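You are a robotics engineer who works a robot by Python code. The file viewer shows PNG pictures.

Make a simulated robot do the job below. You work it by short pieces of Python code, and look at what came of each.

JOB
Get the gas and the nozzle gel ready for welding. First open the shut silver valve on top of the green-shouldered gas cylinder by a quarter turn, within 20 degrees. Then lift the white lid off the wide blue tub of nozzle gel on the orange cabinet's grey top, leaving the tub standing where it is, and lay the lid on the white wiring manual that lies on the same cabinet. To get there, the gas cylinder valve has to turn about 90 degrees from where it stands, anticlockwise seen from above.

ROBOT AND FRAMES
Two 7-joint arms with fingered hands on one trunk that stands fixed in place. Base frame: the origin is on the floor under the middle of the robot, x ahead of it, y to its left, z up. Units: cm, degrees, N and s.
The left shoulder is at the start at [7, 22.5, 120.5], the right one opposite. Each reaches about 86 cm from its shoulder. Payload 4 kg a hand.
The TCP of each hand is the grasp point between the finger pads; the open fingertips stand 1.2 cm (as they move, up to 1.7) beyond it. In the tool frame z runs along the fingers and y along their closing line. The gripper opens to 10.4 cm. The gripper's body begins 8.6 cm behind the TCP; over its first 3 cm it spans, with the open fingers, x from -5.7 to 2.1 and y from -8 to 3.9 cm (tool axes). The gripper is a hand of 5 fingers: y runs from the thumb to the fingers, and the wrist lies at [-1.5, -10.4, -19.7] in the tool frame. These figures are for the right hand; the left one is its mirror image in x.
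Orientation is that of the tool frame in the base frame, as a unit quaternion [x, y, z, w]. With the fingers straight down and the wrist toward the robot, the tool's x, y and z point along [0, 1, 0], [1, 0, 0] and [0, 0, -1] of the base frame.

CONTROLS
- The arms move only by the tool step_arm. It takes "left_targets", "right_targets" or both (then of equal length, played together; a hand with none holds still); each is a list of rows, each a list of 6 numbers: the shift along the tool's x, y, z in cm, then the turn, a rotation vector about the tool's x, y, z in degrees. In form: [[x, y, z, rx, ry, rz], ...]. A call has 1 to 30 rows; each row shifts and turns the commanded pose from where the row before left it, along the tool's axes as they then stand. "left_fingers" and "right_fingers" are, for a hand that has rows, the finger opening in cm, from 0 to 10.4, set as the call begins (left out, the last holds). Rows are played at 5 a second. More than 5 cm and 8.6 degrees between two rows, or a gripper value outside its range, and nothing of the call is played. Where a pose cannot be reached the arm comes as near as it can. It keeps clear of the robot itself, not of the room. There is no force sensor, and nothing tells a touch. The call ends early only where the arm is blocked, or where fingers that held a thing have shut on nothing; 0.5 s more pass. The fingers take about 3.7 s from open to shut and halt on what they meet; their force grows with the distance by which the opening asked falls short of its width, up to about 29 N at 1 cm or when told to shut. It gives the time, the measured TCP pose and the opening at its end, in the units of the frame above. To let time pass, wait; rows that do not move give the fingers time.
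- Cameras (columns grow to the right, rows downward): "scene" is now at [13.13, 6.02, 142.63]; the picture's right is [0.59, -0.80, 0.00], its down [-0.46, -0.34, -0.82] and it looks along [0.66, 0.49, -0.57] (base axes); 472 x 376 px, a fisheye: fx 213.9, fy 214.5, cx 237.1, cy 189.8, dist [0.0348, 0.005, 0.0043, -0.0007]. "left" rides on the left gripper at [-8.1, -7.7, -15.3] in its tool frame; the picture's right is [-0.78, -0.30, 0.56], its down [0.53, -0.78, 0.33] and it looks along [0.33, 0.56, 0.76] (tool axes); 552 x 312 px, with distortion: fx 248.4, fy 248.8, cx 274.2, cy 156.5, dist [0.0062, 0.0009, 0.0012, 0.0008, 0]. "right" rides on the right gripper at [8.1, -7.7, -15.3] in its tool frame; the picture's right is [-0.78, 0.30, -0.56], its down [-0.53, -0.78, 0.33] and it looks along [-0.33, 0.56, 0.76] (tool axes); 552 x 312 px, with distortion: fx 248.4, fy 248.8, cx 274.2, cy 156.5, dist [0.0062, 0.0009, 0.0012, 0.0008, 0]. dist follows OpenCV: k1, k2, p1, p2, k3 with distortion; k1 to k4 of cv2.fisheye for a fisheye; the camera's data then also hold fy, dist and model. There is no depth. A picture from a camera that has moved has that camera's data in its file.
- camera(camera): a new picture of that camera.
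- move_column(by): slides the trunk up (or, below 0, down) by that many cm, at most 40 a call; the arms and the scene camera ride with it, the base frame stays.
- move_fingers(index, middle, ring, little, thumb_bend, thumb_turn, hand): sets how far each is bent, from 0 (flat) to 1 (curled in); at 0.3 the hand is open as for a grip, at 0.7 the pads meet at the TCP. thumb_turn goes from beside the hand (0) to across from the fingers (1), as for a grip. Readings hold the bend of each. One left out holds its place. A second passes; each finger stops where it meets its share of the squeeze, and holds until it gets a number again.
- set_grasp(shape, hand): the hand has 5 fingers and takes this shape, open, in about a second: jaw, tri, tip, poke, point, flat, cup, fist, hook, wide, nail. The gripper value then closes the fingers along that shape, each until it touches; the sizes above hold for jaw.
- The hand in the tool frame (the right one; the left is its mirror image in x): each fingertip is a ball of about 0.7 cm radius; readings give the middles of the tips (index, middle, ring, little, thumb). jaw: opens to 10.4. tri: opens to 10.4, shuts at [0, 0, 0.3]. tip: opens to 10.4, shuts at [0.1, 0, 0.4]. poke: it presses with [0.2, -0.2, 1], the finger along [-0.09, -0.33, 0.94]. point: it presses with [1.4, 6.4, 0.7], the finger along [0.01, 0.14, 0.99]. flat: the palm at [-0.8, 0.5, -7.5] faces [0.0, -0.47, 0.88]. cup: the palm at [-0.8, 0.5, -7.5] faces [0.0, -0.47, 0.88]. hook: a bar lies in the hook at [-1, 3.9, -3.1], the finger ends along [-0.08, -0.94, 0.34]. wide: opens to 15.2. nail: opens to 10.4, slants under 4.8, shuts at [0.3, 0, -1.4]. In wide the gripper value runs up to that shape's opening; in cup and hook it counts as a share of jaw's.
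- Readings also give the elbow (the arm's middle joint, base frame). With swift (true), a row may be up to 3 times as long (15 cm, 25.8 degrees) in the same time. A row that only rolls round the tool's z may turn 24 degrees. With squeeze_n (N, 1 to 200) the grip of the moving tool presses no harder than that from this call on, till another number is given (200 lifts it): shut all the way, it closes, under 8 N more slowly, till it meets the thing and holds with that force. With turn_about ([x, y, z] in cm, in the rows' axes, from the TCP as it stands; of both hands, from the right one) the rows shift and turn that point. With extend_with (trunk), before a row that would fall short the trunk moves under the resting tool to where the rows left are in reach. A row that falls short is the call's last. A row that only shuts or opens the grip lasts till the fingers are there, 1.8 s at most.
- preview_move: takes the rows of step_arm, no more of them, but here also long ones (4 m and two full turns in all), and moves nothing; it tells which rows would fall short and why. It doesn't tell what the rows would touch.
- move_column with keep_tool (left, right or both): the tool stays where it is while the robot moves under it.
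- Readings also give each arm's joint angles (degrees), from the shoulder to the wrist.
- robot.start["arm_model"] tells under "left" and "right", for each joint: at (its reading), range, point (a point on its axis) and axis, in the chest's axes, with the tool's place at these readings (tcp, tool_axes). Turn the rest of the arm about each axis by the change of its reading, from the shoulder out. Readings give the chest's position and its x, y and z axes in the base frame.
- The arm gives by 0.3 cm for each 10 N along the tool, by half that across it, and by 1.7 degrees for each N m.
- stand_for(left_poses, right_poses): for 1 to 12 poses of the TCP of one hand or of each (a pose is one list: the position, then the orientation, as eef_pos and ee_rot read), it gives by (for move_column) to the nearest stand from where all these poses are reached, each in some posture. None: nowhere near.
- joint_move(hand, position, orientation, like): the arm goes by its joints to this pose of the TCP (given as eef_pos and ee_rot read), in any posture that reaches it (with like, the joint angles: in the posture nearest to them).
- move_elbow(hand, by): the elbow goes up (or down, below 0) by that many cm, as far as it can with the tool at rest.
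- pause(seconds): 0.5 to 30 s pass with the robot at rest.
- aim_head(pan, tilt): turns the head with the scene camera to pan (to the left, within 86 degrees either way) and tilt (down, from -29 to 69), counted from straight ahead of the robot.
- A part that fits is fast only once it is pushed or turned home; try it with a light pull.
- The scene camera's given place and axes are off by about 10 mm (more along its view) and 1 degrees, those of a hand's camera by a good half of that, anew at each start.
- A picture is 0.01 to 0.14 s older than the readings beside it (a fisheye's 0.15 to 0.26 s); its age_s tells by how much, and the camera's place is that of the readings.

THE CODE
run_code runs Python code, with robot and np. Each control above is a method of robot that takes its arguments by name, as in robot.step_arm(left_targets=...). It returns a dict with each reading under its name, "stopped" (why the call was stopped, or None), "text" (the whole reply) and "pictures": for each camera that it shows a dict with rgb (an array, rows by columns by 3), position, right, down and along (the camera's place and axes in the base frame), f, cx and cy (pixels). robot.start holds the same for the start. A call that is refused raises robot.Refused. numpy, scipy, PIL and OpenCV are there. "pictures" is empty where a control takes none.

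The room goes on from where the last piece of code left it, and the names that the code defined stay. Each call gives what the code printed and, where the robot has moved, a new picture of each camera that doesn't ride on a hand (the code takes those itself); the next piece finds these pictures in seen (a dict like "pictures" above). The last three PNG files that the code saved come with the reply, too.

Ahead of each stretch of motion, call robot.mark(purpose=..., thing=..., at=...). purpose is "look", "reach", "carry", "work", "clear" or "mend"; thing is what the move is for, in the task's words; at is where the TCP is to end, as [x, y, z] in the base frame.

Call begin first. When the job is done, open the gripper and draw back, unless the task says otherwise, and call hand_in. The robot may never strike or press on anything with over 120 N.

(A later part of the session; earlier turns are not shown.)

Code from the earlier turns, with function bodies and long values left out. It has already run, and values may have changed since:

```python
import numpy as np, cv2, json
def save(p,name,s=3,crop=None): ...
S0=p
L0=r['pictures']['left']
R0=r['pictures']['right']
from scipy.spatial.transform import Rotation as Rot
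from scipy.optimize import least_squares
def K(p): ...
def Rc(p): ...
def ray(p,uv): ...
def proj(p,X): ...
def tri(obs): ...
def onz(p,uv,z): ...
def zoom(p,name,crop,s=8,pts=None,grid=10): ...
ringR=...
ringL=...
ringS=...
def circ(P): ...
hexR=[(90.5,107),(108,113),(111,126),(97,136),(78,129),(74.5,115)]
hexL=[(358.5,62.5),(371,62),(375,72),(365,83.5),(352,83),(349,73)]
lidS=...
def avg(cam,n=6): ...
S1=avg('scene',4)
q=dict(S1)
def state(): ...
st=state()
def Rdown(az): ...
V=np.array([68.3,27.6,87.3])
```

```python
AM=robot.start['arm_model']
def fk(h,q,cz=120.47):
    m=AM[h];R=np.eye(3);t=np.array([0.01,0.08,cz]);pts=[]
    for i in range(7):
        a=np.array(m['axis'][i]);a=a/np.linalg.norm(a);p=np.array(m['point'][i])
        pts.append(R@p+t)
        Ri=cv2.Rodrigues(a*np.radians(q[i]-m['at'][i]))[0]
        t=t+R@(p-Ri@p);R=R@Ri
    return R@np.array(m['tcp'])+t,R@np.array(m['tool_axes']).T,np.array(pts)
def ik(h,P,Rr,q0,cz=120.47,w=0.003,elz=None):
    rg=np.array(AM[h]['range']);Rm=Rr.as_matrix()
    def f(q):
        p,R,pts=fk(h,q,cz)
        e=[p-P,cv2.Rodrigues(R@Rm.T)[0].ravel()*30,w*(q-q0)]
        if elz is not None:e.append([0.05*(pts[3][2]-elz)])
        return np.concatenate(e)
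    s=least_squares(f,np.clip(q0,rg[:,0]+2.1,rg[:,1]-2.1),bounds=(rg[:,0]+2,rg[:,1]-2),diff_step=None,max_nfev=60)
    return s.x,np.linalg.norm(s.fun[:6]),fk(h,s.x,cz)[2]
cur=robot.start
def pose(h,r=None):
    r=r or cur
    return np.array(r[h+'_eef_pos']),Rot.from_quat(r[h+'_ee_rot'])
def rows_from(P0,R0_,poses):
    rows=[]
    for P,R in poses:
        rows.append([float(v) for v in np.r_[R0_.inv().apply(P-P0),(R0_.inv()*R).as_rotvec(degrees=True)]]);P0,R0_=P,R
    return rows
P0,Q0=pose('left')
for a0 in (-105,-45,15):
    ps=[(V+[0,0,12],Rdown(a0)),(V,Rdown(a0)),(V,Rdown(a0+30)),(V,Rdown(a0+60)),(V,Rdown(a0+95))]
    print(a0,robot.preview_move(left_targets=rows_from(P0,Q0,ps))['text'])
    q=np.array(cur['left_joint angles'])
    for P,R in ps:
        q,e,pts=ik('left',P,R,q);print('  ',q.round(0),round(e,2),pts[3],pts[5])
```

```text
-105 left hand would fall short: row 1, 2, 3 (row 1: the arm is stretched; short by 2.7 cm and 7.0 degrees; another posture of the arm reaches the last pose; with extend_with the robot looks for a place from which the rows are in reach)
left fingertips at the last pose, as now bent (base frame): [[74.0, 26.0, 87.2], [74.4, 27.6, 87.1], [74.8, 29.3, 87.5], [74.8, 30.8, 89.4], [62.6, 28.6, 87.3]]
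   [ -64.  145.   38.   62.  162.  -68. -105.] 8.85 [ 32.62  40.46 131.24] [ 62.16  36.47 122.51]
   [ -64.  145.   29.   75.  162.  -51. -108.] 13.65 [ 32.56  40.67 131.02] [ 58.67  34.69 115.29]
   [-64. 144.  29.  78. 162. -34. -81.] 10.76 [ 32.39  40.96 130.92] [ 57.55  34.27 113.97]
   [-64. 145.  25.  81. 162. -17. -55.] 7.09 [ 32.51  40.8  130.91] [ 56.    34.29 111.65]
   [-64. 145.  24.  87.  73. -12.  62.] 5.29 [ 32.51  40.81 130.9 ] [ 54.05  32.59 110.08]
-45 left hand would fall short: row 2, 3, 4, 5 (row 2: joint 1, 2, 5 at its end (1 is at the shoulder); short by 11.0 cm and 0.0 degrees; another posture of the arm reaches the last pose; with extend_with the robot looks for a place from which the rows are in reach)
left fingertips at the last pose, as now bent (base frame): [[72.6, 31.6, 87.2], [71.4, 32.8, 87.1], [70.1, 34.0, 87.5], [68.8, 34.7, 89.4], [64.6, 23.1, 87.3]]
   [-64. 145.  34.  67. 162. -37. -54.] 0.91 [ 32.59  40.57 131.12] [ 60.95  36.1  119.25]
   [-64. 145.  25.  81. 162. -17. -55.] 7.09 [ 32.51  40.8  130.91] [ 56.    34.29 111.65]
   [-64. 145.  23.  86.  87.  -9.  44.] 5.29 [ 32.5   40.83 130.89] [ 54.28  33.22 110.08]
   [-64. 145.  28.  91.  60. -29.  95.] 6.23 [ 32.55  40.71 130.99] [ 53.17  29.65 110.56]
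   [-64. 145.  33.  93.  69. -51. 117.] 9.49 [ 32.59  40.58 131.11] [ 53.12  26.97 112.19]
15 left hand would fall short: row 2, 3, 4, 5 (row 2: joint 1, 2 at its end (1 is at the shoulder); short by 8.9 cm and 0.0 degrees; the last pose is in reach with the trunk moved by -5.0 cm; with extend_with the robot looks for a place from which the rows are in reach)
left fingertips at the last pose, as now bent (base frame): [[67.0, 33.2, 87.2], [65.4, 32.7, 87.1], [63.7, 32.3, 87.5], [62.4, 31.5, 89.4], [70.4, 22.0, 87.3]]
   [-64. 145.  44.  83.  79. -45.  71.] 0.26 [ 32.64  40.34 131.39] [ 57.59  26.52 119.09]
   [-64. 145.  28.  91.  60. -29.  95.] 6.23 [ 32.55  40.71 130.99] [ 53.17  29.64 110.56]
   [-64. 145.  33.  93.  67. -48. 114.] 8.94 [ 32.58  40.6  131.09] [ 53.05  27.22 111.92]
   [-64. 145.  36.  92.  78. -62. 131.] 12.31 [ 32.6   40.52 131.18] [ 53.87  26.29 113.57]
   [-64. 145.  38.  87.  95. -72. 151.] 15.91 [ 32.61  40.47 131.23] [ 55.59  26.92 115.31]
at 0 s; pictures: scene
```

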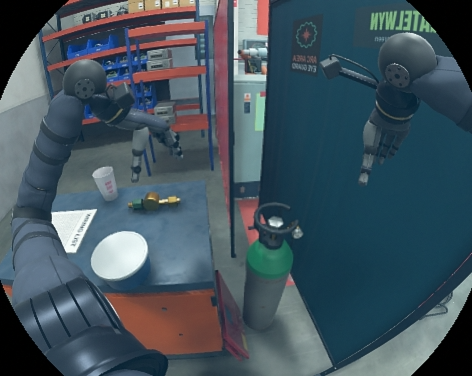

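```python
for cz in (120.47,115.5,110.5):
  for a0 in (-105,-45,15):
    print(cz,a0)
    ps=[(V+[0,0,12],Rdown(a0)),(V,Rdown(a0)),(V,Rdown(a0+30)),(V,Rdown(a0+60)),(V,Rdown(a0+95))]
    q=np.array([50,25,-20,70,100,-50,0.])
    for P,R in ps:
        q,e,pts=ik('left',P,R,q,cz);print('  ',q.round(0),round(e,2),pts[3],pts[5])
```

```text
120.47 -105
   [  87.   15.  -49.    7.   84. -103. -110.] 2.42 [ 39.23  29.89 119.85] [ 69.52  36.73 119.31]
   [  76.   15.  -49.    7.   85.  -93. -116.] 3.45 [ 38.62  29.69 114.02] [ 68.34  36.4  107.95]
   [ 76.  16. -47.   4.  87. -81. -95.] 0.51 [ 38.55  30.01 114.04] [ 67.65  38.24 106.91]
   [ 75.  15. -48.   4.  86. -67. -69.] 4.83 [ 38.54  29.77 113.72] [ 67.63  37.79 106.31]
   [ 76.  11. -58.   4.  76. -53. -26.] 8.85 [ 39.01  27.32 113.74] [ 68.65  33.23 106.56]
120.47 -45
   [ 66.  37. -43.  63.  76. -76. -31.] 0.0 [ 32.49  41.2  110.72] [ 61.98  36.04 119.02]
   [ 56.  34. -44.  57.  76. -64. -39.] 0.0 [ 31.17  39.85 106.01] [ 61.98  36.04 107.02]
   [ 49.  35. -41.  72.  49. -62.   5.] 0.0 [ 29.01  40.53 103.59] [ 58.61  31.75 107.02]
   [ 48.  30. -40.  77.  25. -73.  41.] 0.0 [ 29.53  38.1  101.94] [ 57.83  26.35 107.02]
   [ 51.  21. -40.  69.   8. -92.  72.] 0.0 [ 32.38  32.93 102.02] [ 60.44  20.57 107.02]
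120.47 15
   [ 61.  34. -44.  82.  34. -86.  42.] 0.0 [ 32.17  40.07 108.14] [ 57.83  26.35 119.02]
   [ 51.  33. -47.  77.  28. -72.  45.] 0.0 [ 29.86  39.41 103.56] [ 57.83  26.35 107.02]
   [ 53.  25. -47.  71.  15. -88.  72.] 0.0 [ 32.28  35.08 103.25] [ 59.86  21.29 107.02]
   [  59.   14.  -45.   54.    8. -101.   94.] 0.0 [ 35.36  29.4  104.93] [ 64.15  17.91 107.02]
   [ 75.  -3. -36.   7.   1. -98. 117.] 0.77 [ 39.23  19.9  113.61] [ 69.52  17.37 107.2 ]
115.5 -105
   [  91.   16.  -52.    7.   87. -107. -108.] 2.49 [ 39.18  29.89 117.37] [ 69.43  36.74 119.15]
   [  81.   15.  -51.    7.   87.  -97. -114.] 2.82 [ 39.    29.79 111.44] [ 69.07  36.59 107.61]
   [ 81.  16. -49.   4.  89. -85. -92.] 1.2 [ 38.94  30.1  111.59] [ 68.49  38.45 106.84]
   [ 81.  15. -51.   4.  87. -72. -66.] 5.56 [ 38.99  29.84 111.45] [ 68.57  37.98 106.61]
   [ 82.  11. -61.   4.  77. -59. -24.] 9.56 [ 39.48  27.34 111.68] [ 69.65  33.33 107.29]
115.5 -45
   [ 71.  37. -43.  63.  77. -80. -29.] 0.0 [ 33.34  41.09 108.1 ] [ 61.98  36.04 119.02]
   [ 59.  36. -43.  61.  75. -69. -35.] 0.0 [ 31.56  40.62 102.73] [ 61.98  36.04 107.02]
   [ 54.  37. -41.  75.  51. -67.   7.] 0.0 [ 29.76  41.32 100.6 ] [ 58.61  31.75 107.02]
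   [ 52.  32. -41.  80.  28. -79.  42.] 0.0 [30.58 39.08 99.26] [ 57.83  26.35 107.02]
   [ 56.  23. -42.  72.  12. -97.  72.] 0.0 [33.5  34.04 99.43] [ 60.44  20.57 107.02]
115.5 15
   [ 67.  35. -45.  82.  38. -90.  42.] 0.0 [ 33.28  40.18 105.94] [ 57.83  26.35 119.02]
   [ 56.  35. -47.  80.  32. -77.  45.] 0.0 [ 30.75  40.27 100.86] [ 57.83  26.35 107.02]
   [ 58.  27. -48.  74.  19. -94.  71.] 0.0 [ 33.28  36.07 100.69] [ 59.86  21.29 107.02]
   [  63.   17.  -47.   58.   12. -106.   93.] 0.0 [ 36.18  30.53 102.17] [ 64.15  17.91 107.02]
   [  79.   -2.  -46.    9.   12. -103.  115.] 0.1 [ 39.64  20.13 110.86] [ 70.34  17.29 107.04]
110.5 -105
   [  96.   16.  -55.    7.   90. -110. -105.] 2.88 [ 38.95  29.85 114.87] [ 68.97  36.69 118.97]
   [  85.   16.  -55.    7.   90. -101. -111.] 2.47 [ 39.2   29.85 108.9 ] [ 69.46  36.7  107.38]
   [ 85.  16. -54.   4.  92. -89. -89.] 1.59 [ 39.15  30.11 109.16] [ 68.96  38.55 106.89]
   [ 86.  16. -56.   4.  90. -76. -63.] 5.95 [ 39.22  29.82 109.2 ] [ 69.1   38.03 107.03]
   [ 87.  11. -66.   4.  80. -65. -22.] 9.9 [ 39.7   27.3  109.61] [ 70.14  33.3  108.07]
110.5 -45
   [ 77.  36. -43.  61.  77. -85. -28.] 0.0 [ 34.26  40.64 105.77] [ 61.98  36.04 119.02]
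   [ 64.  37. -43.  63.  76. -74. -32.] 0.0 [32.18 41.18 99.93] [ 61.98  36.04 107.02]
   [ 59.  38. -43.  77.  54. -72.   8.] 0.0 [30.67 42.03 98.14] [ 58.61  31.75 107.02]
   [ 59.  34. -44.  82.  33. -83.  43.] 0.0 [31.72 40.01 97.2 ] [ 57.83  26.35 107.02]
   [  62.   25.  -46.   74.   17. -102.   72.] 0.0 [34.68 35.11 97.52] [ 60.44  20.57 107.02]
110.5 15
   [ 74.  34. -46.  80.  41. -94.  41.] 0.0 [ 34.32  39.98 103.98] [ 57.83  26.35 119.02]
   [ 61.  36. -48.  82.  36. -82.  45.] 0.0 [31.74 40.81 98.36] [ 57.83  26.35 107.02]
   [ 64.  28. -50.  76.  23. -98.  71.] 0.0 [34.31 36.73 98.43] [ 59.86  21.29 107.02]
   [  68.   18.  -50.   60.   16. -111.   92.] 0.0 [37.05 31.3  99.86] [ 64.15  17.91 107.02]
   [  80.    2.  -48.   19.   14. -112.  114.] 0.01 [ 39.8   22.33 106.4 ] [ 70.45  17.28 107.02]
at 0 s; pictures: none, as the robot has not moved
```

```python
for elz in (118,123,128):
  for a0 in (-45,15):
    print(elz,a0)
    ps=[(V+[0,0,14],Rdown(a0)),(V,Rdown(a0)),(V,Rdown(a0+30)),(V,Rdown(a0+60)),(V,Rdown(a0+95))]
    q=np.array([90,35,-90,70,100,-50,0.])
    for P,R in ps:
        q,e,pts=ik('left',P,R,q,120.47,elz=elz);print('  ',q.round(0),round(e,2),pts[3],pts[5])
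qs=np.array(cur['left_joint angles'])
qg,e,pts=ik('left',V+[0,0,14],Rdown(-45),np.array([90,35,-90,70,100,-50,0.]),elz=128)
for t in np.linspace(0,1,11):
    p,R,pts=fk('left',qs+(qg-qs)*t);print(p,R[:,2],pts[3])
```

```text
118 -45
   [ 84.  44. -78.  63. 100. -63. -30.] 0.0 [ 32.07  43.99 118.32] [ 61.98  36.04 121.02]
   [  83.   40. -104.   57.  122.  -41.  -44.] 0.0 [ 33.18  42.39 116.79] [ 61.98  36.04 107.02]
   [  86.   43. -108.   72.   79.  -34.   23.] 0.01 [ 32.19  43.82 118.03] [ 58.62  31.76 107.02]
   [  86.   40. -108.   77.   54.  -51.   71.] 0.0 [ 33.46  42.21 117.96] [ 57.83  26.35 107.02]
   [  86.   29. -109.   69.   56.  -73.  102.] 0.0 [ 36.55  37.16 117.93] [ 60.44  20.57 107.02]
118 15
   [ 84.  43. -80.  82.  55. -73.  56.] 0.0 [ 32.25  43.78 118.38] [ 57.83  26.35 121.02]
   [  84.   40. -106.   77.   53.  -52.   71.] 0.0 [ 33.3   42.34 117.4 ] [ 57.83  26.35 107.02]
   [  86.   31. -109.   71.   54.  -70.   98.] 0.0 [ 36.08  38.06 117.89] [ 59.86  21.29 107.02]
   [  86.   20. -112.   54.   66.  -83.  116.] 0.0 [ 38.58  31.93 117.75] [ 64.15  17.91 107.02]
   [  79.   -1. -108.    8.   75.  -95.  121.] 0.77 [ 39.25  20.   113.68] [ 69.52  17.37 107.21]
123 -45
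   [ 95.  44. -99.  63. 115. -54. -33.] 0.0 [ 32.01  44.08 122.49] [ 61.98  36.04 121.02]
   [  94.   36. -129.   57.  149.  -34.  -56.] 0.01 [ 34.6   40.74 120.93] [ 61.98  36.04 107.03]
   [ 100.   37. -136.   72.   96.  -20.   24.] 0.01 [ 34.16  41.12 123.72] [ 58.62  31.76 107.02]
   [  98.   34. -130.   77.   62.  -41.   80.] 0.0 [ 34.99  39.94 123.1 ] [ 57.84  26.35 107.02]
   [  97.   24. -131.   69.   70.  -62.  108.] 0.0 [ 37.71  34.55 122.92] [ 60.44  20.57 107.02]
123 15
   [ 96.  43. -99.  82.  63. -65.  61.] 0.0 [ 32.2   43.8  122.94] [ 57.83  26.35 121.02]
   [  96.   36. -126.   77.   61.  -43.   79.] 0.0 [ 34.73  40.46 122.27] [ 57.83  26.35 107.02]
   [  97.   26. -130.   71.   67.  -60.  105.] 0.0 [ 37.28  35.6  122.85] [ 59.86  21.29 107.02]
   [  96.   13. -139.   54.   89.  -72.  119.] 0.0 [ 39.41  28.75 122.38] [ 64.14  17.91 107.02]
   [  81.   -2. -138.    9.  104.  -93.  121.] 0.77 [ 39.33  20.19 113.98] [ 69.51  17.37 107.22]
128 -45
   [ 106.   41. -120.   63.  132.  -47.  -39.] 0.0 [ 32.22  43.07 126.48] [ 61.98  36.04 121.02]
   [  97.   33. -138.   57.  162.  -32.  -62.] 0.02 [ 35.24  39.62 122.45] [ 61.97  36.03 107.04]
   [ 104.   33. -145.   72.  106.  -15.   21.] 0.02 [ 34.94  39.46 125.6 ] [ 58.63  31.76 107.03]
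   [ 105.   28. -145.   77.   68.  -33.   86.] 0.01 [ 36.09  37.07 126.45] [ 57.84  26.35 107.03]
   [ 102.   18. -145.   69.   80.  -54.  110.] 0.01 [ 38.31  31.77 125.73] [ 60.44  20.57 107.03]
128 15
   [ 108.   41. -117.   82.   72.  -57.   65.] 0.0 [ 32.24  42.71 127.54] [ 57.84  26.35 121.02]
   [ 105.   28. -145.   77.   68.  -33.   86.] 0.0 [ 36.09  37.07 126.45] [ 57.83  26.35 107.03]
   [ 103.   20. -145.   71.   78.  -52.  108.] 0.0 [ 38.01  32.6  125.99] [ 59.86  21.29 107.03]
   [  98.   11. -145.   54.   95.  -68.  119.] 0.02 [ 39.54  27.61 123.35] [ 64.13  17.91 107.03]
   [  82.   -2. -145.   10.  111.  -92.  122.] 0.78 [ 39.38  20.31 114.24] [ 69.51  17.37 107.23]
[ 35.45  42.74 120.86] [ 0. -0. -1.] [  7.06  55.51 117.82]
[ 38.    41.89 117.58] [-0.05 -0.16 -0.99] [  7.99  55.17 115.17]
[ 41.09  39.84 114.45] [-0.1  -0.31 -0.95] [  9.9   54.57 112.78]
[ 44.53  36.64 111.63] [-0.14 -0.42 -0.89] [ 12.65  53.71 110.98]
[ 48.03  32.51 109.16] [-0.19 -0.5  -0.84] [ 16.05  52.59 110.04]
[ 51.34  27.93 106.93] [-0.24 -0.53 -0.81] [ 19.78  51.24 110.16]
[ 54.34  23.65 104.75] [-0.27 -0.51 -0.82] [ 23.52  49.72 111.43]
[ 57.21  20.58 102.53] [-0.27 -0.46 -0.85] [ 26.92  48.09 113.83]
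[ 60.31  19.74 100.57] [-0.23 -0.35 -0.91] [ 29.67  46.4  117.27]
[64.01 21.95 99.69] [-0.14 -0.2  -0.97] [ 31.51  44.71 121.56]
[ 68.3  27.6 101.3] [ 0.  0. -1.] [ 32.22  43.07 126.48]
at 0 s; pictures: none, as the robot has not moved
```

```python
L1=avg('left',4);R1=avg('right',4)
def tips(h,r=None):
    r=r or cur;P,R=pose(h,r);return P+R.apply(np.array(r[h+'_fingertips']))
def bright(p,g=0.6):
    q=dict(p);q['rgb']=np.clip(255*(p['rgb']/255.)**g,0,255).astype(np.uint8);return q
zoom(bright(S1),'s.png',(115,120,205,220),9,pts=proj(S1,tips('left')))
zoom(bright(S1),'s2.png',(340,120,420,200),10,pts=proj(S1,tips('right')))
zoom(L1,'l.png',(280,270,420,312),9,pts=proj(L1,tips('left')))
```

```text
at 0 s; pictures: s.png, s2.png, l.png
```

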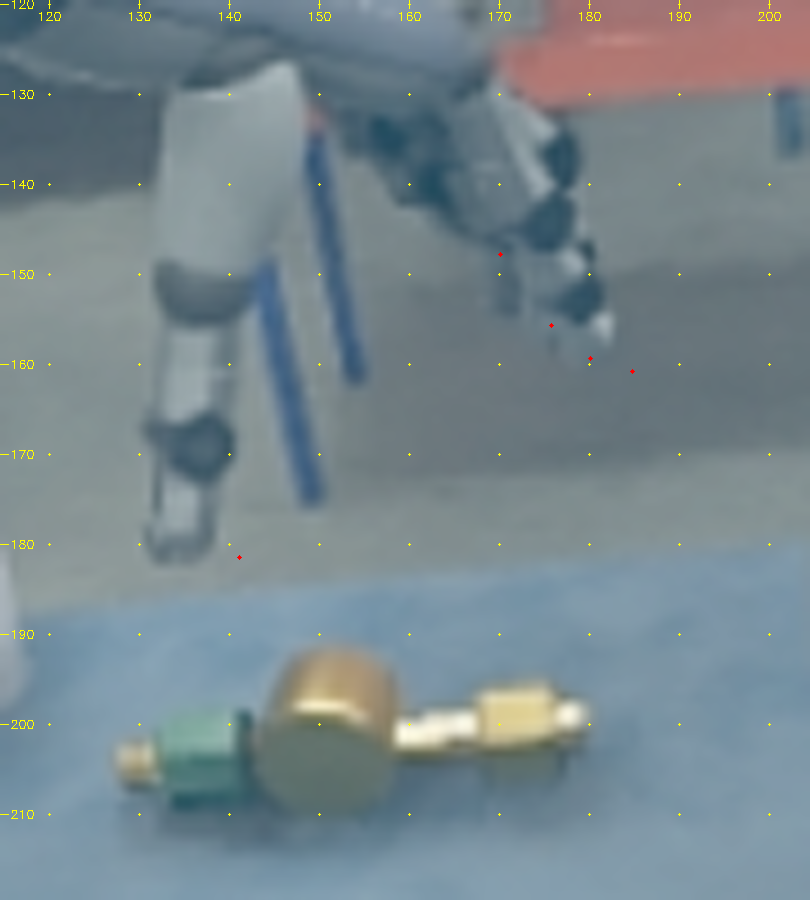

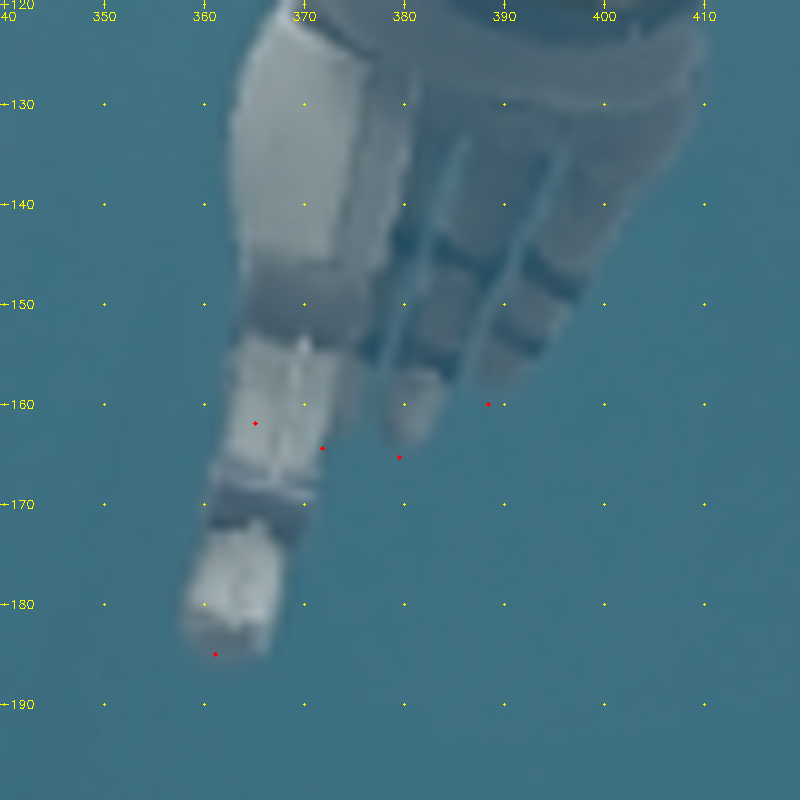

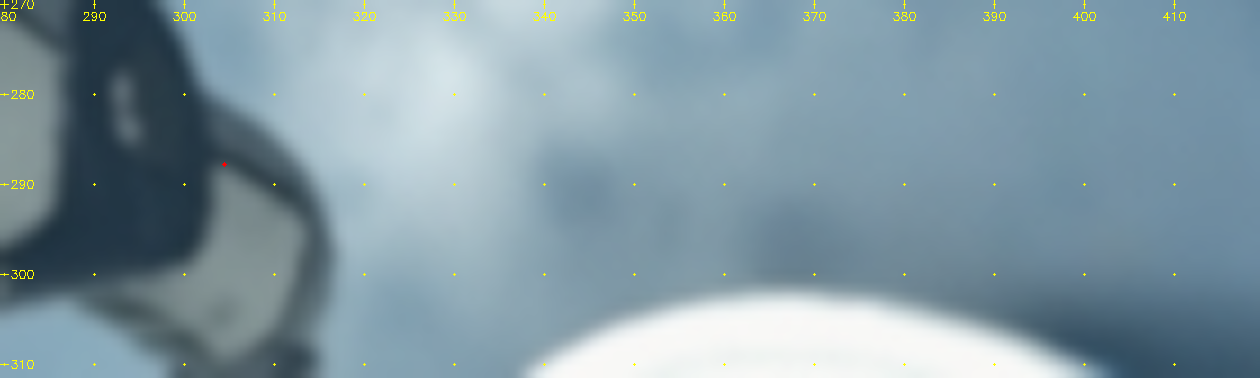

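```python
for p,c in ((S0,'s'),(S1,'s'),(L0,'l'),(L1,'l'),(R0,'r'),(R1,'r')): p['cam']=c
CAL={c:np.zeros(6) for c in 'slr'}
def cor(p,cal=None):
    e=(cal or CAL)[p['cam']];R=Rc(p);q=dict(p)
    q['position']=p['position']+R.T@e[:3]
    R2=cv2.Rodrigues(np.radians(e[3:]))[0]@R
    q['right'],q['down'],q['along']=R2;return q
PTS={'valve':[(S1,(275.3,221.3)),(L1,(361.8,72.8)),(R1,(93.2,121))],
 'endA':[(S1,(289.5,207.5)),(L1,(350,42.5)),(R1,(130,97))],
 'endB':[(S1,(297,220)),(L1,(382.5,37.5)),(R1,(140,130))],
 'regtip':[(S1,(179.3,199)),(L1,(267,199))],
 'regnut':[(S1,(172,200.3)),(L1,(262,212))],
 'regtip2':[(S1,(127.7,204.5)),(L1,(232.5,301))]}
KNOWN=[(S1,(135.5,178.5),tips('left')[4],1.5),(S1,(179.5,156.5),tips('left')[0],1.5),(S1,(362.5,181.5),tips('right')[4],1.5),(S1,(380.5,161),tips('right')[2],1.5),(S1,(389.7,155.5),tips('right')[3],1.5),
 (L1,(305,295),tips('left')[4],4),(L1,(259,143),tips('left')[0],4),(R1,(288,146),tips('right')[0],4),(R1,(245,296),tips('right')[4],4)]
CIRC={'ring':([68,27.6,90.5,7.5],[(S1,ringS),(L1,ringL),(R1,ringR)]),
 'lid':([19.5,46,105,7.5],[(S1,lidS),(L1,[(338,310.5),(345,306.5),(355,303.3),(367,302),(380,303.3),(392,307),(401,310.7)])])}
def BA():
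    global CAL,X3,C3
    names=list(PTS);cn=list(CIRC)
    x0=np.concatenate([CAL[c] for c in 'slr']+[tri(PTS[n])[0] for n in names]+[CIRC[n][0] for n in cn])
    def f(x):
        cal={c:x[6*i:6*i+6] for i,c in enumerate('slr')};e=[cal['s']/[.7,.7,1.1,.7,.7,.7],cal['l']/[.4,.4,.6,.4,.4,.4],cal['r']/[.4,.4,.6,.4,.4,.4]]
        cc={}
        def C(p):
            if id(p) not in cc: cc[id(p)]=cor(p,cal)
            return cc[id(p)]
        for i,n in enumerate(names):
            for p,uv in PTS[n]: e.append((proj(C(p),x[18+3*i:21+3*i])-uv)/0.8)
        for p,uv,X,s in KNOWN: e.append((proj(C(p),X)-uv)/s)
        o=18+3*len(names)
        for i,n in enumerate(cn):
            c=x[o+4*i:o+4*i+4]
            for p,uvs in CIRC[n][1]:
                P=onz(C(p),uvs,c[2]);d=P-c[:3];Pn=c[:3]+d/np.linalg.norm(d,axis=1)[:,None]*c[3]
                e.append((np.linalg.norm(d,axis=1)-c[3])*p['f']/np.linalg.norm(P-p['position'],axis=1)/1.0)
        return np.concatenate(e)
    s=least_squares(f,x0,loss='soft_l1',f_scale=2);x=s.x;sd=np.sqrt(np.diag(np.linalg.inv(s.jac.T@s.jac)))
    CAL={c:x[6*i:6*i+6] for i,c in enumerate('slr')};print(CAL,'rms',np.sqrt(np.mean(s.fun**2)).round(2),'max',abs(s.fun).max().round(2))
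    X3={n:x[18+3*i:21+3*i] for i,n in enumerate(names)};o=18+3*len(names);C3={n:x[o+4*i:o+4*i+4] for i,n in enumerate(cn)}
    for i,n in enumerate(names):print(n,X3[n],sd[18+3*i:21+3*i])
    for i,n in enumerate(cn):print(n,C3[n],sd[o+4*i:o+4*i+4])
BA()
print(tri([(cor(S1),(213,281)),(cor(L1),(486,201))]),tri([(cor(S1),(214,288.5)),(cor(L1),(486,201))]))
```

```text
{'s': array([-0.  ,  0.22,  1.3 ,  0.61, -0.76, -0.13]), 'l': array([ 0.12, -0.1 ,  0.79,  0.08, -0.09, -0.11]), 'r': array([ 0.01, -0.33, -0.04, -0.29,  0.24,  0.09])} rms 0.38 max 1.31
valve [68.56 28.11 87.58] [0.58 0.28 0.82]
endA [75.88 26.09 90.  ] [0.71 0.27 0.83]
endB [70.83 20.83 90.14] [0.6  0.24 0.79]
regtip [48.66 55.97 97.46] [0.65 0.78 1.1 ]
regnut [47.2  58.29 96.77] [0.64 0.88 1.18]
regtip2 [35.16 69.26 97.16] [0.41 1.41 1.36]
ring [68.54 28.   90.03  7.59] [0.53 0.25 0.71 0.11]
lid [ 20.6   47.44 101.77   7.78] [0.22 0.44 0.63 0.12]
(array([33.37, 27.54, 94.26]), [np.float64(0.14), np.float64(0.14)]) (array([33.42, 27.14, 91.11]), [np.float64(0.52), np.float64(0.52)])
at 0 s; pictures: none, as the robot has not moved
```

```python
V=np.array([68.55,28.05,87.3])
for P,az in (([55,33,110],-45),([60,32,108],-30),([62,31,106],-45),([52,36,110],-25),([66,29,104],-45)):
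  for elz in (123,128):
    qg,e,pts=ik('left',np.array(P,float),Rdown(az),np.array([90,45,-90,70,100,-50,0.]),elz=elz)
    path=[fk('left',qs+(qg-qs)*t) for t in np.linspace(0,1,21)]
    el=np.array([p[2][3] for p in path]);tc=np.array([p[0] for p in path])
    d=(tc[-1]-tc[0])/np.linalg.norm(tc[-1]-tc[0])
    print(P,az,qg.round(0),round(e,2),el[el[:,2].argmin()],tc[:,2].min().round(1),np.linalg.norm(np.cross(tc-tc[0],d),axis=1).max().round(1))
```

```text
[55, 33, 110] -45 [100.  69. -86.  94. 107. -68. -21.] 0.0 [ 12.37  54.75 115.24] 110.0 2.4
[55, 33, 110] -45 [ 120.   68. -113.   94.  115.  -60.  -24.] 0.0 [ 12.45  54.77 115.43] 110.0 5.5
[60, 32, 108] -30 [ 98.  63. -89.  90.  96. -62.  -3.] 0.0 [ 14.11  54.18 113.97] 108.0 2.8
[60, 32, 108] -30 [ 115.   61. -112.   90.  104.  -53.   -4.] 0.0 [ 12.93  54.47 114.21] 107.9 6.4
[62, 31, 106] -45 [ 97.  57. -91.  79. 108. -61. -26.] 0.0 [ 14.83  53.73 112.74] 106.0 3.7
[62, 31, 106] -45 [ 111.   56. -113.   79.  120.  -54.  -30.] 0.0 [ 14.67  53.82 112.97] 105.7 7.7
[52, 36, 110] -25 [104.  78. -90. 105.  95. -66.   4.] 0.0 [ 10.31  55.25 116.91] 110.0 2.5
[52, 36, 110] -25 [ 133.   76. -123.  105.  100.  -59.    3.] 0.01 [ 10.44  55.23 116.82] 110.0 5.4
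[66, 29, 104] -45 [ 96.  49. -94.  70. 111. -58. -29.] 0.0 [ 15.88  52.97 111.04] 103.6 4.9
[66, 29, 104] -45 [ 108.   47. -115.   70.  125.  -51.  -34.] 0.0 [ 17.16  52.63 111.26] 103.0 9.3
at 0 s; pictures: none, as the robot has not moved
```

```python
def show(r,h='left'):
    global cur
    cur=r
    print('t',r['time_s'],'stopped',r['stopped'])
    for hh in ([h] if h!='both' else ['left','right']):
        P,R=pose(hh,r);M=R.as_matrix()
        print(hh,P,'y',M[:,1],'z',M[:,2],'az',np.degrees(np.arctan2(M[1,1],M[0,1])).round(1),'w',r[hh+'_width'],'q',r[hh+'_joint angles'],'el',r[hh+'_elbow'],'cz',r['chest position'][2])
        print('  bend',r[hh+'_bend'],'tips',r[hh+'_fingertips'])
def pic(cam,n=3):
    p=avg(cam,n);p['cam']=cam[0];p['r']=cur;return p
Pm=np.array([55,33,110.])
qg,e,pts=ik('left',Pm,Rdown(-45),np.array([105,65,-95,90,110,-60,-20.]),elz=125)
robot.mark(purpose='reach',thing='silver valve on the gas cylinder',at=[68.5,28.0,87.3])
show(robot.set_grasp(shape='tri',hand='left'))
show(robot.joint_move(hand='left',position=Pm.tolist(),orientation=Rdown(-45).as_quat().tolist(),like=qg.tolist()))
L2=pic('left');S2=pic('scene')
save(L2,'l.png',2);save(S2,'s.png',3)
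u,v=proj(cor(L2),X3['valve']).astype(int);zoom(L2,'l2.png',(u-65,v-60,u+65,v+60),8,pts=proj(cor(L2),[X3[n] for n in ('valve','endA','endB')]))
```

```text
t 0.9 stopped None
left [ 35.46  42.7  120.81] y [ 1.  0. -0.] z [-0.  0. -1.] az 0.0 w 10.21 q [-15.9, 82.4, 66.3, 121.9, 93.1, -103.5, 25.7] el [6.94, 55.53, 117.96] cz 120.47
  bend [0.31, 0.3, 0.92, 0.92, 0.3, 0.97] tips [[-0.97, 5.9, 0.28], [0.84, 5.93, 0.43], [2.49, -0.85, -4.99], [3.75, -0.84, -5.68], [-0.02, -5.93, 0.21]]
t 6.2 stopped None
left [ 54.99  32.86 110.03] y [ 0.71 -0.71  0.  ] z [-0. -0. -1.] az -45.1 w 10.21 q [112.1, 68.6, -102.6, 93.5, 112.4, -63.1, -22.8] el [20.03, 52.85, 125.21] cz 120.44
  bend [0.31, 0.3, 0.95, 0.96, 0.3, 0.97] tips [[-0.97, 5.9, 0.28], [0.84, 5.93, 0.43], [2.5, -0.86, -5.47], [3.59, -0.87, -6.25], [-0.03, -5.93, 0.24]]
at 6 s; pictures: scene, l.png, s.png, l2.png
```

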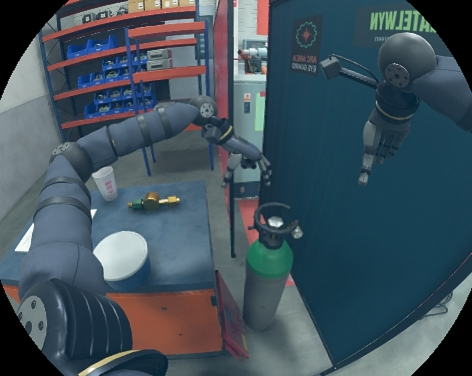

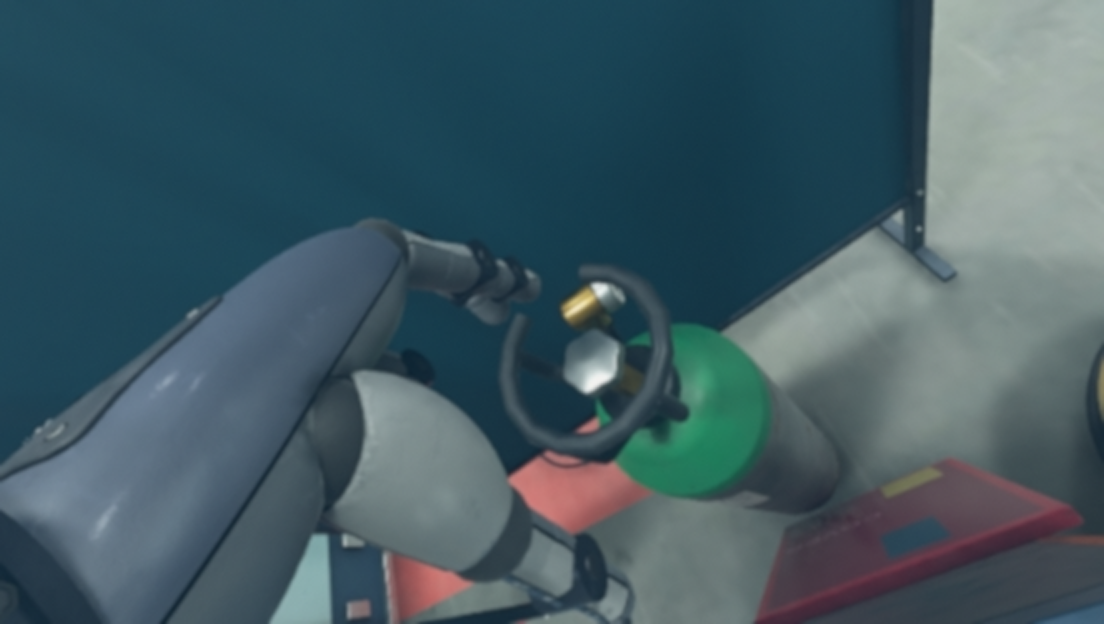

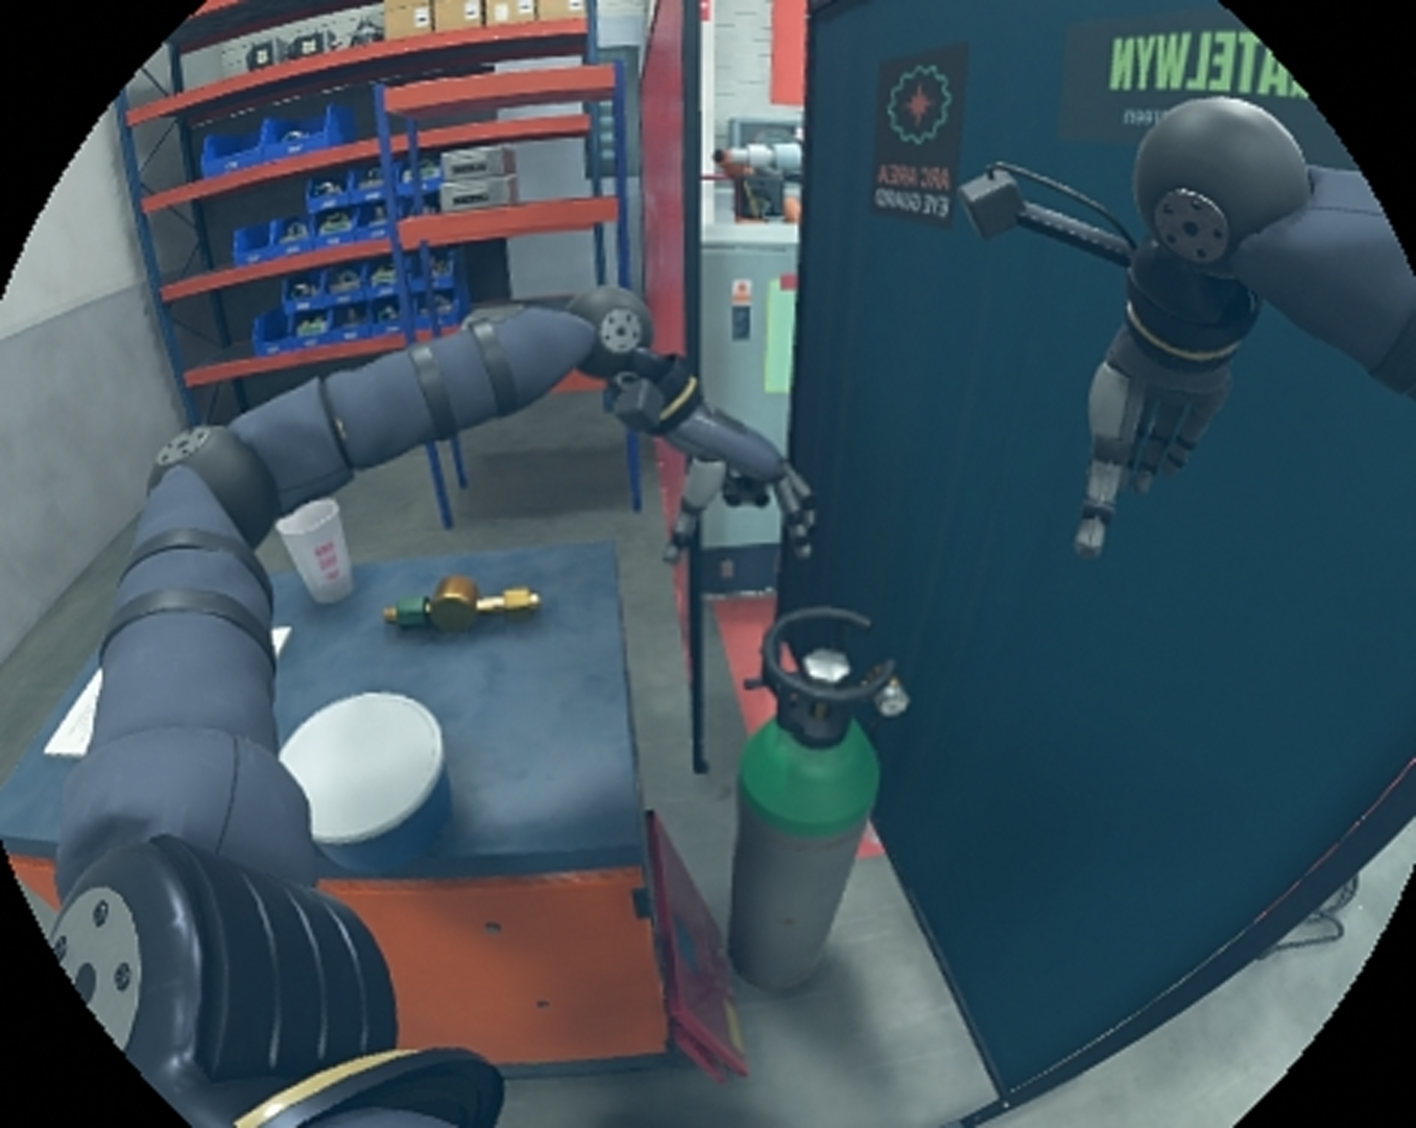

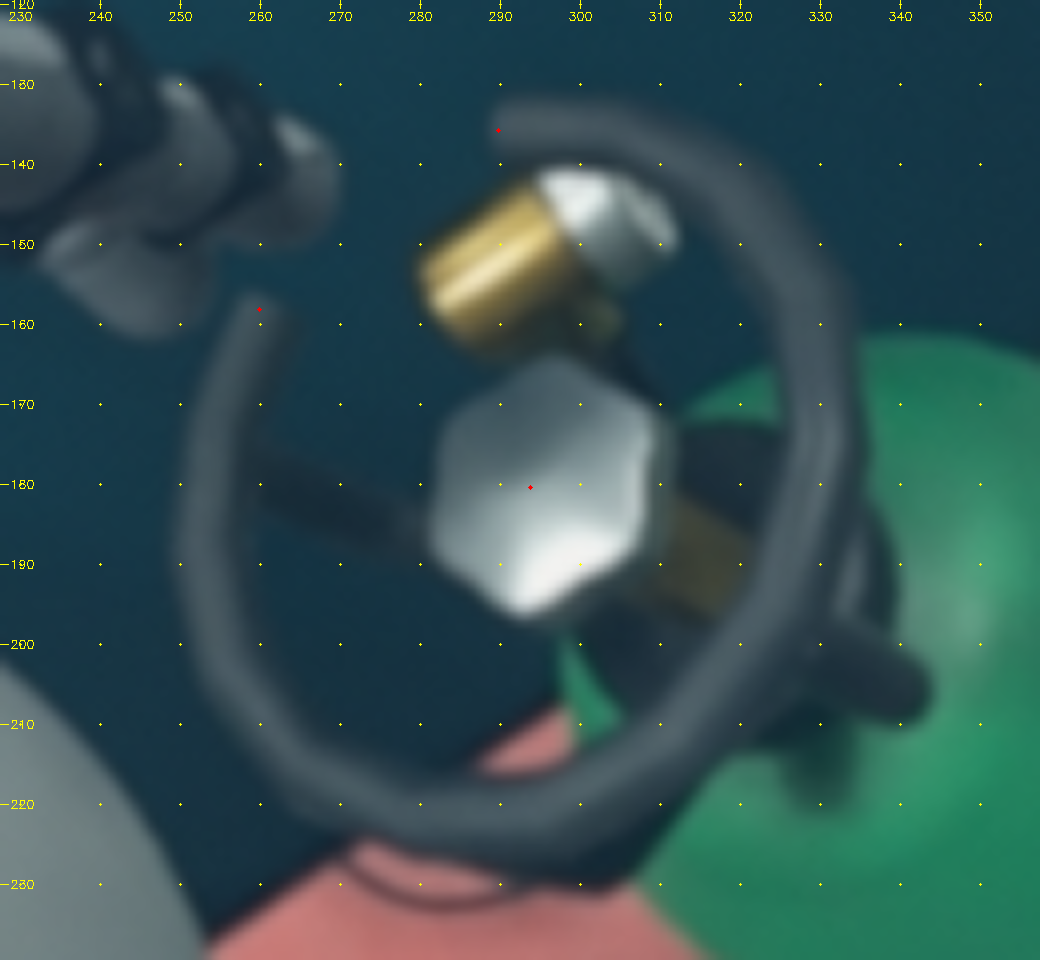

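```python
hexL2=[(296.5,163.7),(309.5,171),(307.5,187),(293,197),(281,188),(283.5,172)]
PTS['valve'].append((L2,tuple(np.mean(hexL2,0))))
PTS['endA'].append((L2,(260.5,157.5)));PTS['endB'].append((L2,(289.5,135.5)))
CIRC['ring'][1].append((L2,[(260.5,157.5),(255.5,172),(253.5,188),(256.5,203),(265,215.5),(278,222),(295,221.5),(311,211),(324,195),(330.5,175),(329,158),(320,143.5),(305,136.5),(290,135.5)]))
BA()
P=onz(cor(L2),hexL2,X3['valve'][2]);c=P.mean(0);print(c,np.linalg.norm(P-c,axis=1),np.degrees(np.arctan2(*(P-c)[:,1::-1].T)))
for dz in (0,.5,1,1.5): print(dz,proj(cor(L2),P[1]-[0,0,dz]),proj(cor(L2),P[2]-[0,0,dz]))
V=np.r_[X3['valve'][:2],87.0]
P0,Q0=pose('left')
ps=[(V+[0,0,9],Rdown(-45)),(V,Rdown(-45))]+[(V,Rdown(a)) for a in (-30,-15,0,15,30,50)]
print(robot.preview_move(left_targets=rows_from(P0,Q0,ps)))
zoom(bright(S2),'s.png',(205,130,305,240),9,pts=proj(cor(S2),tips('left')))
```

```text
{'s': array([-0.  ,  0.19,  1.3 ,  0.65, -0.73, -0.18]), 'l': array([ 0.1 , -0.06,  0.77,  0.04, -0.1 , -0.3 ]), 'r': array([ 0.01, -0.33, -0.08, -0.24,  0.32,  0.21])} rms 0.44 max 1.28
valve [68.26 28.05 87.79] [0.43 0.18 0.69]
endA [75.56 26.04 90.24] [0.54 0.19 0.69]
endB [70.68 20.85 90.27] [0.45 0.18 0.65]
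regtip [48.67 56.01 97.46] [0.61 0.68 1.04]
regnut [47.23 58.35 96.75] [0.61 0.77 1.11]
regtip2 [35.23 69.51 97.01] [0.4  1.25 1.29]
ring [68.31 28.   90.14  7.57] [0.39 0.16 0.6  0.09]
lid [ 20.58  47.56 101.73   7.79] [0.19 0.37 0.6  0.11]
[68.29 27.98 87.79] [2.97 3.1  2.94 3.1  3.1  3.01] [ -74.78 -136.8   167.6   104.74   43.8   -15.29]
0 [309.5 171. ] [307.5 187. ]
0.5 [310.78 171.83] [308.82 187.7 ]
1 [312.03 172.65] [310.12 188.4 ]
1.5 [313.27 173.45] [311.39 189.08]
{'stopped': None, 'text': 'every row is in reach\nleft fingertips at the last pose, as now bent (base frame): [[72.7, 32.2, 86.7], [71.4, 33.4, 86.6], [65.9, 29.3, 92.5], [65.0, 30.0, 93.2], [64.4, 23.7, 86.7]]', 'every row is in reach': '', 'left fingertips at the last pose, as now bent (base frame)': [[72.7, 32.2, 86.7], [71.4, 33.4, 86.6], [65.9, 29.3, 92.5], [65.0, 30.0, 93.2], [64.4, 23.7, 86.7]], 'pictures': {}}
at 6 s; pictures: scene, s.png
```

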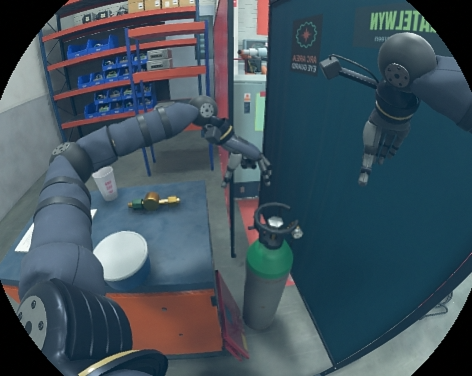

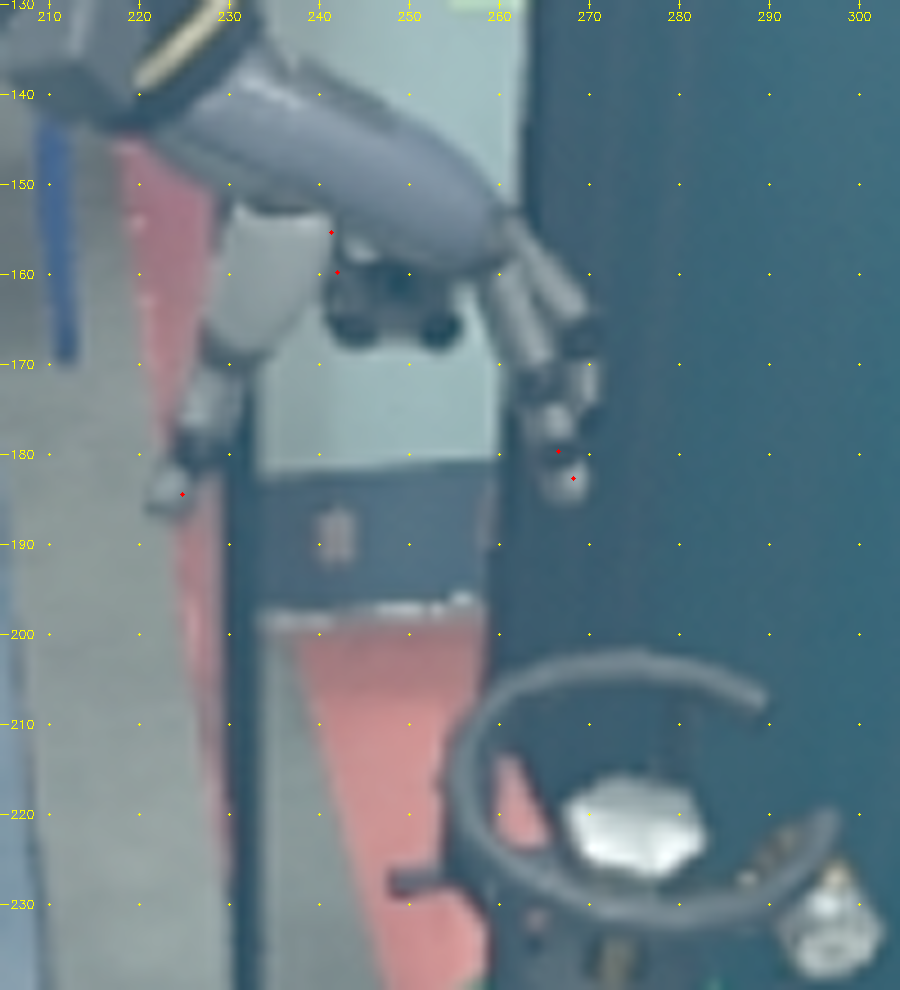

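```python
from scipy.spatial.transform import Slerp
from scipy.interpolate import CubicSpline, PchipInterpolator
def seg(P0,Q0,P1,Q1,dl=3.0,da=6.0,n=None,ease=False):
    n=n or max(1,int(np.ceil(max(np.linalg.norm(P1-P0)/dl,np.degrees((Q0.inv()*Q1).magnitude())/da))))
    sl=Slerp([0,1],Rot.concatenate([Q0,Q1]));ts=np.linspace(0,1,n+1)[1:]
    if ease: ts=0.5*ts+0.5*(0.5-0.5*np.cos(np.pi*ts))
    return [(P0+(P1-P0)*t,sl(min(t,1.))) for t in ts]
def bez(ctrl,Q0,Q1,n):
    from math import comb
    ctrl=np.array(ctrl,float);k=len(ctrl)-1;sl=Slerp([0,1],Rot.concatenate([Q0,Q1]));ts=np.linspace(0,1,n+1)[1:];ts=0.5*ts+0.5*(0.5-0.5*np.cos(np.pi*ts))
    return [(sum(comb(k,i)*t**i*(1-t)**(k-i)*ctrl[i] for i in range(k+1)),sl(min(t,1.))) for t in ts]
def play(h,ps,fingers=None,start=None,**kw):
    P0,Q0=start or pose(h);a={h+'_targets':rows_from(P0,Q0,ps)}
    if fingers is not None:a[h+'_fingers']=fingers
    r=robot.step_arm(**a,**kw);show(r,h);return r
P0,Q0=pose('left');T=np.r_[V[:2],93.5]
r=play('left',bez([P0,T+[0,0,9],T],Q0,Rdown(-45.3),11),fingers=7.2)
print(r['text'][:300],r['pictures'].keys())
L3=pic('left');S3=pic('scene');R3=pic('right')
u,v=proj(cor(L3),X3['valve']).astype(int);zoom(L3,'l.png',(u-100,v-110,u+100,min(312,v+90)),5,pts=proj(cor(L3),[X3[n] for n in ('valve','endA','endB')]+list(tips('left'))))
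zoom(bright(S3),'s.png',(235,160,315,250),10,pts=proj(cor(S3),tips('left')))
zoom(bright(R3),'r.png',(0,20,170,180),6,pts=proj(cor(R3),tips('left')))
```

```text
t 8.8 stopped None
left [68.22 28.21 93.39] y [ 0.7  -0.71  0.  ] z [ 0.  0. -1.] az -45.3 w 6.96 q [88.5, 43.4, -102.3, 61.0, 118.5, -46.6, -39.4] el [32.4, 43.81, 119.33] cz 120.46
  bend [0.42, 0.43, 0.95, 0.96, 0.44, 0.99] tips [[-0.87, 4.31, 0.44], [0.96, 4.25, 0.35], [2.46, -0.76, -5.48], [3.71, -0.75, -6.18], [-0.01, -4.4, 0.29]]
time_s: 8.8
left_eef_pos: [68.22, 28.21, 93.39]
left_ee_rot: [0.925, 0.38, 0.001, 0.0]
left_width: 6.96
left_shape: tri
left_bend: [0.42, 0.43, 0.95, 0.96, 0.44, 0.99]
left_fingertips: [[-0.87, 4.31, 0.44], [0.96, 4.25, 0.35], [2.46, -0.76, -5.48], [3.71, -0.75, -6.18], [-0.01, -4.4, 0.29]]
left_joi dict_keys([])
at 9 s; pictures: scene, l.png, s.png, r.png
```

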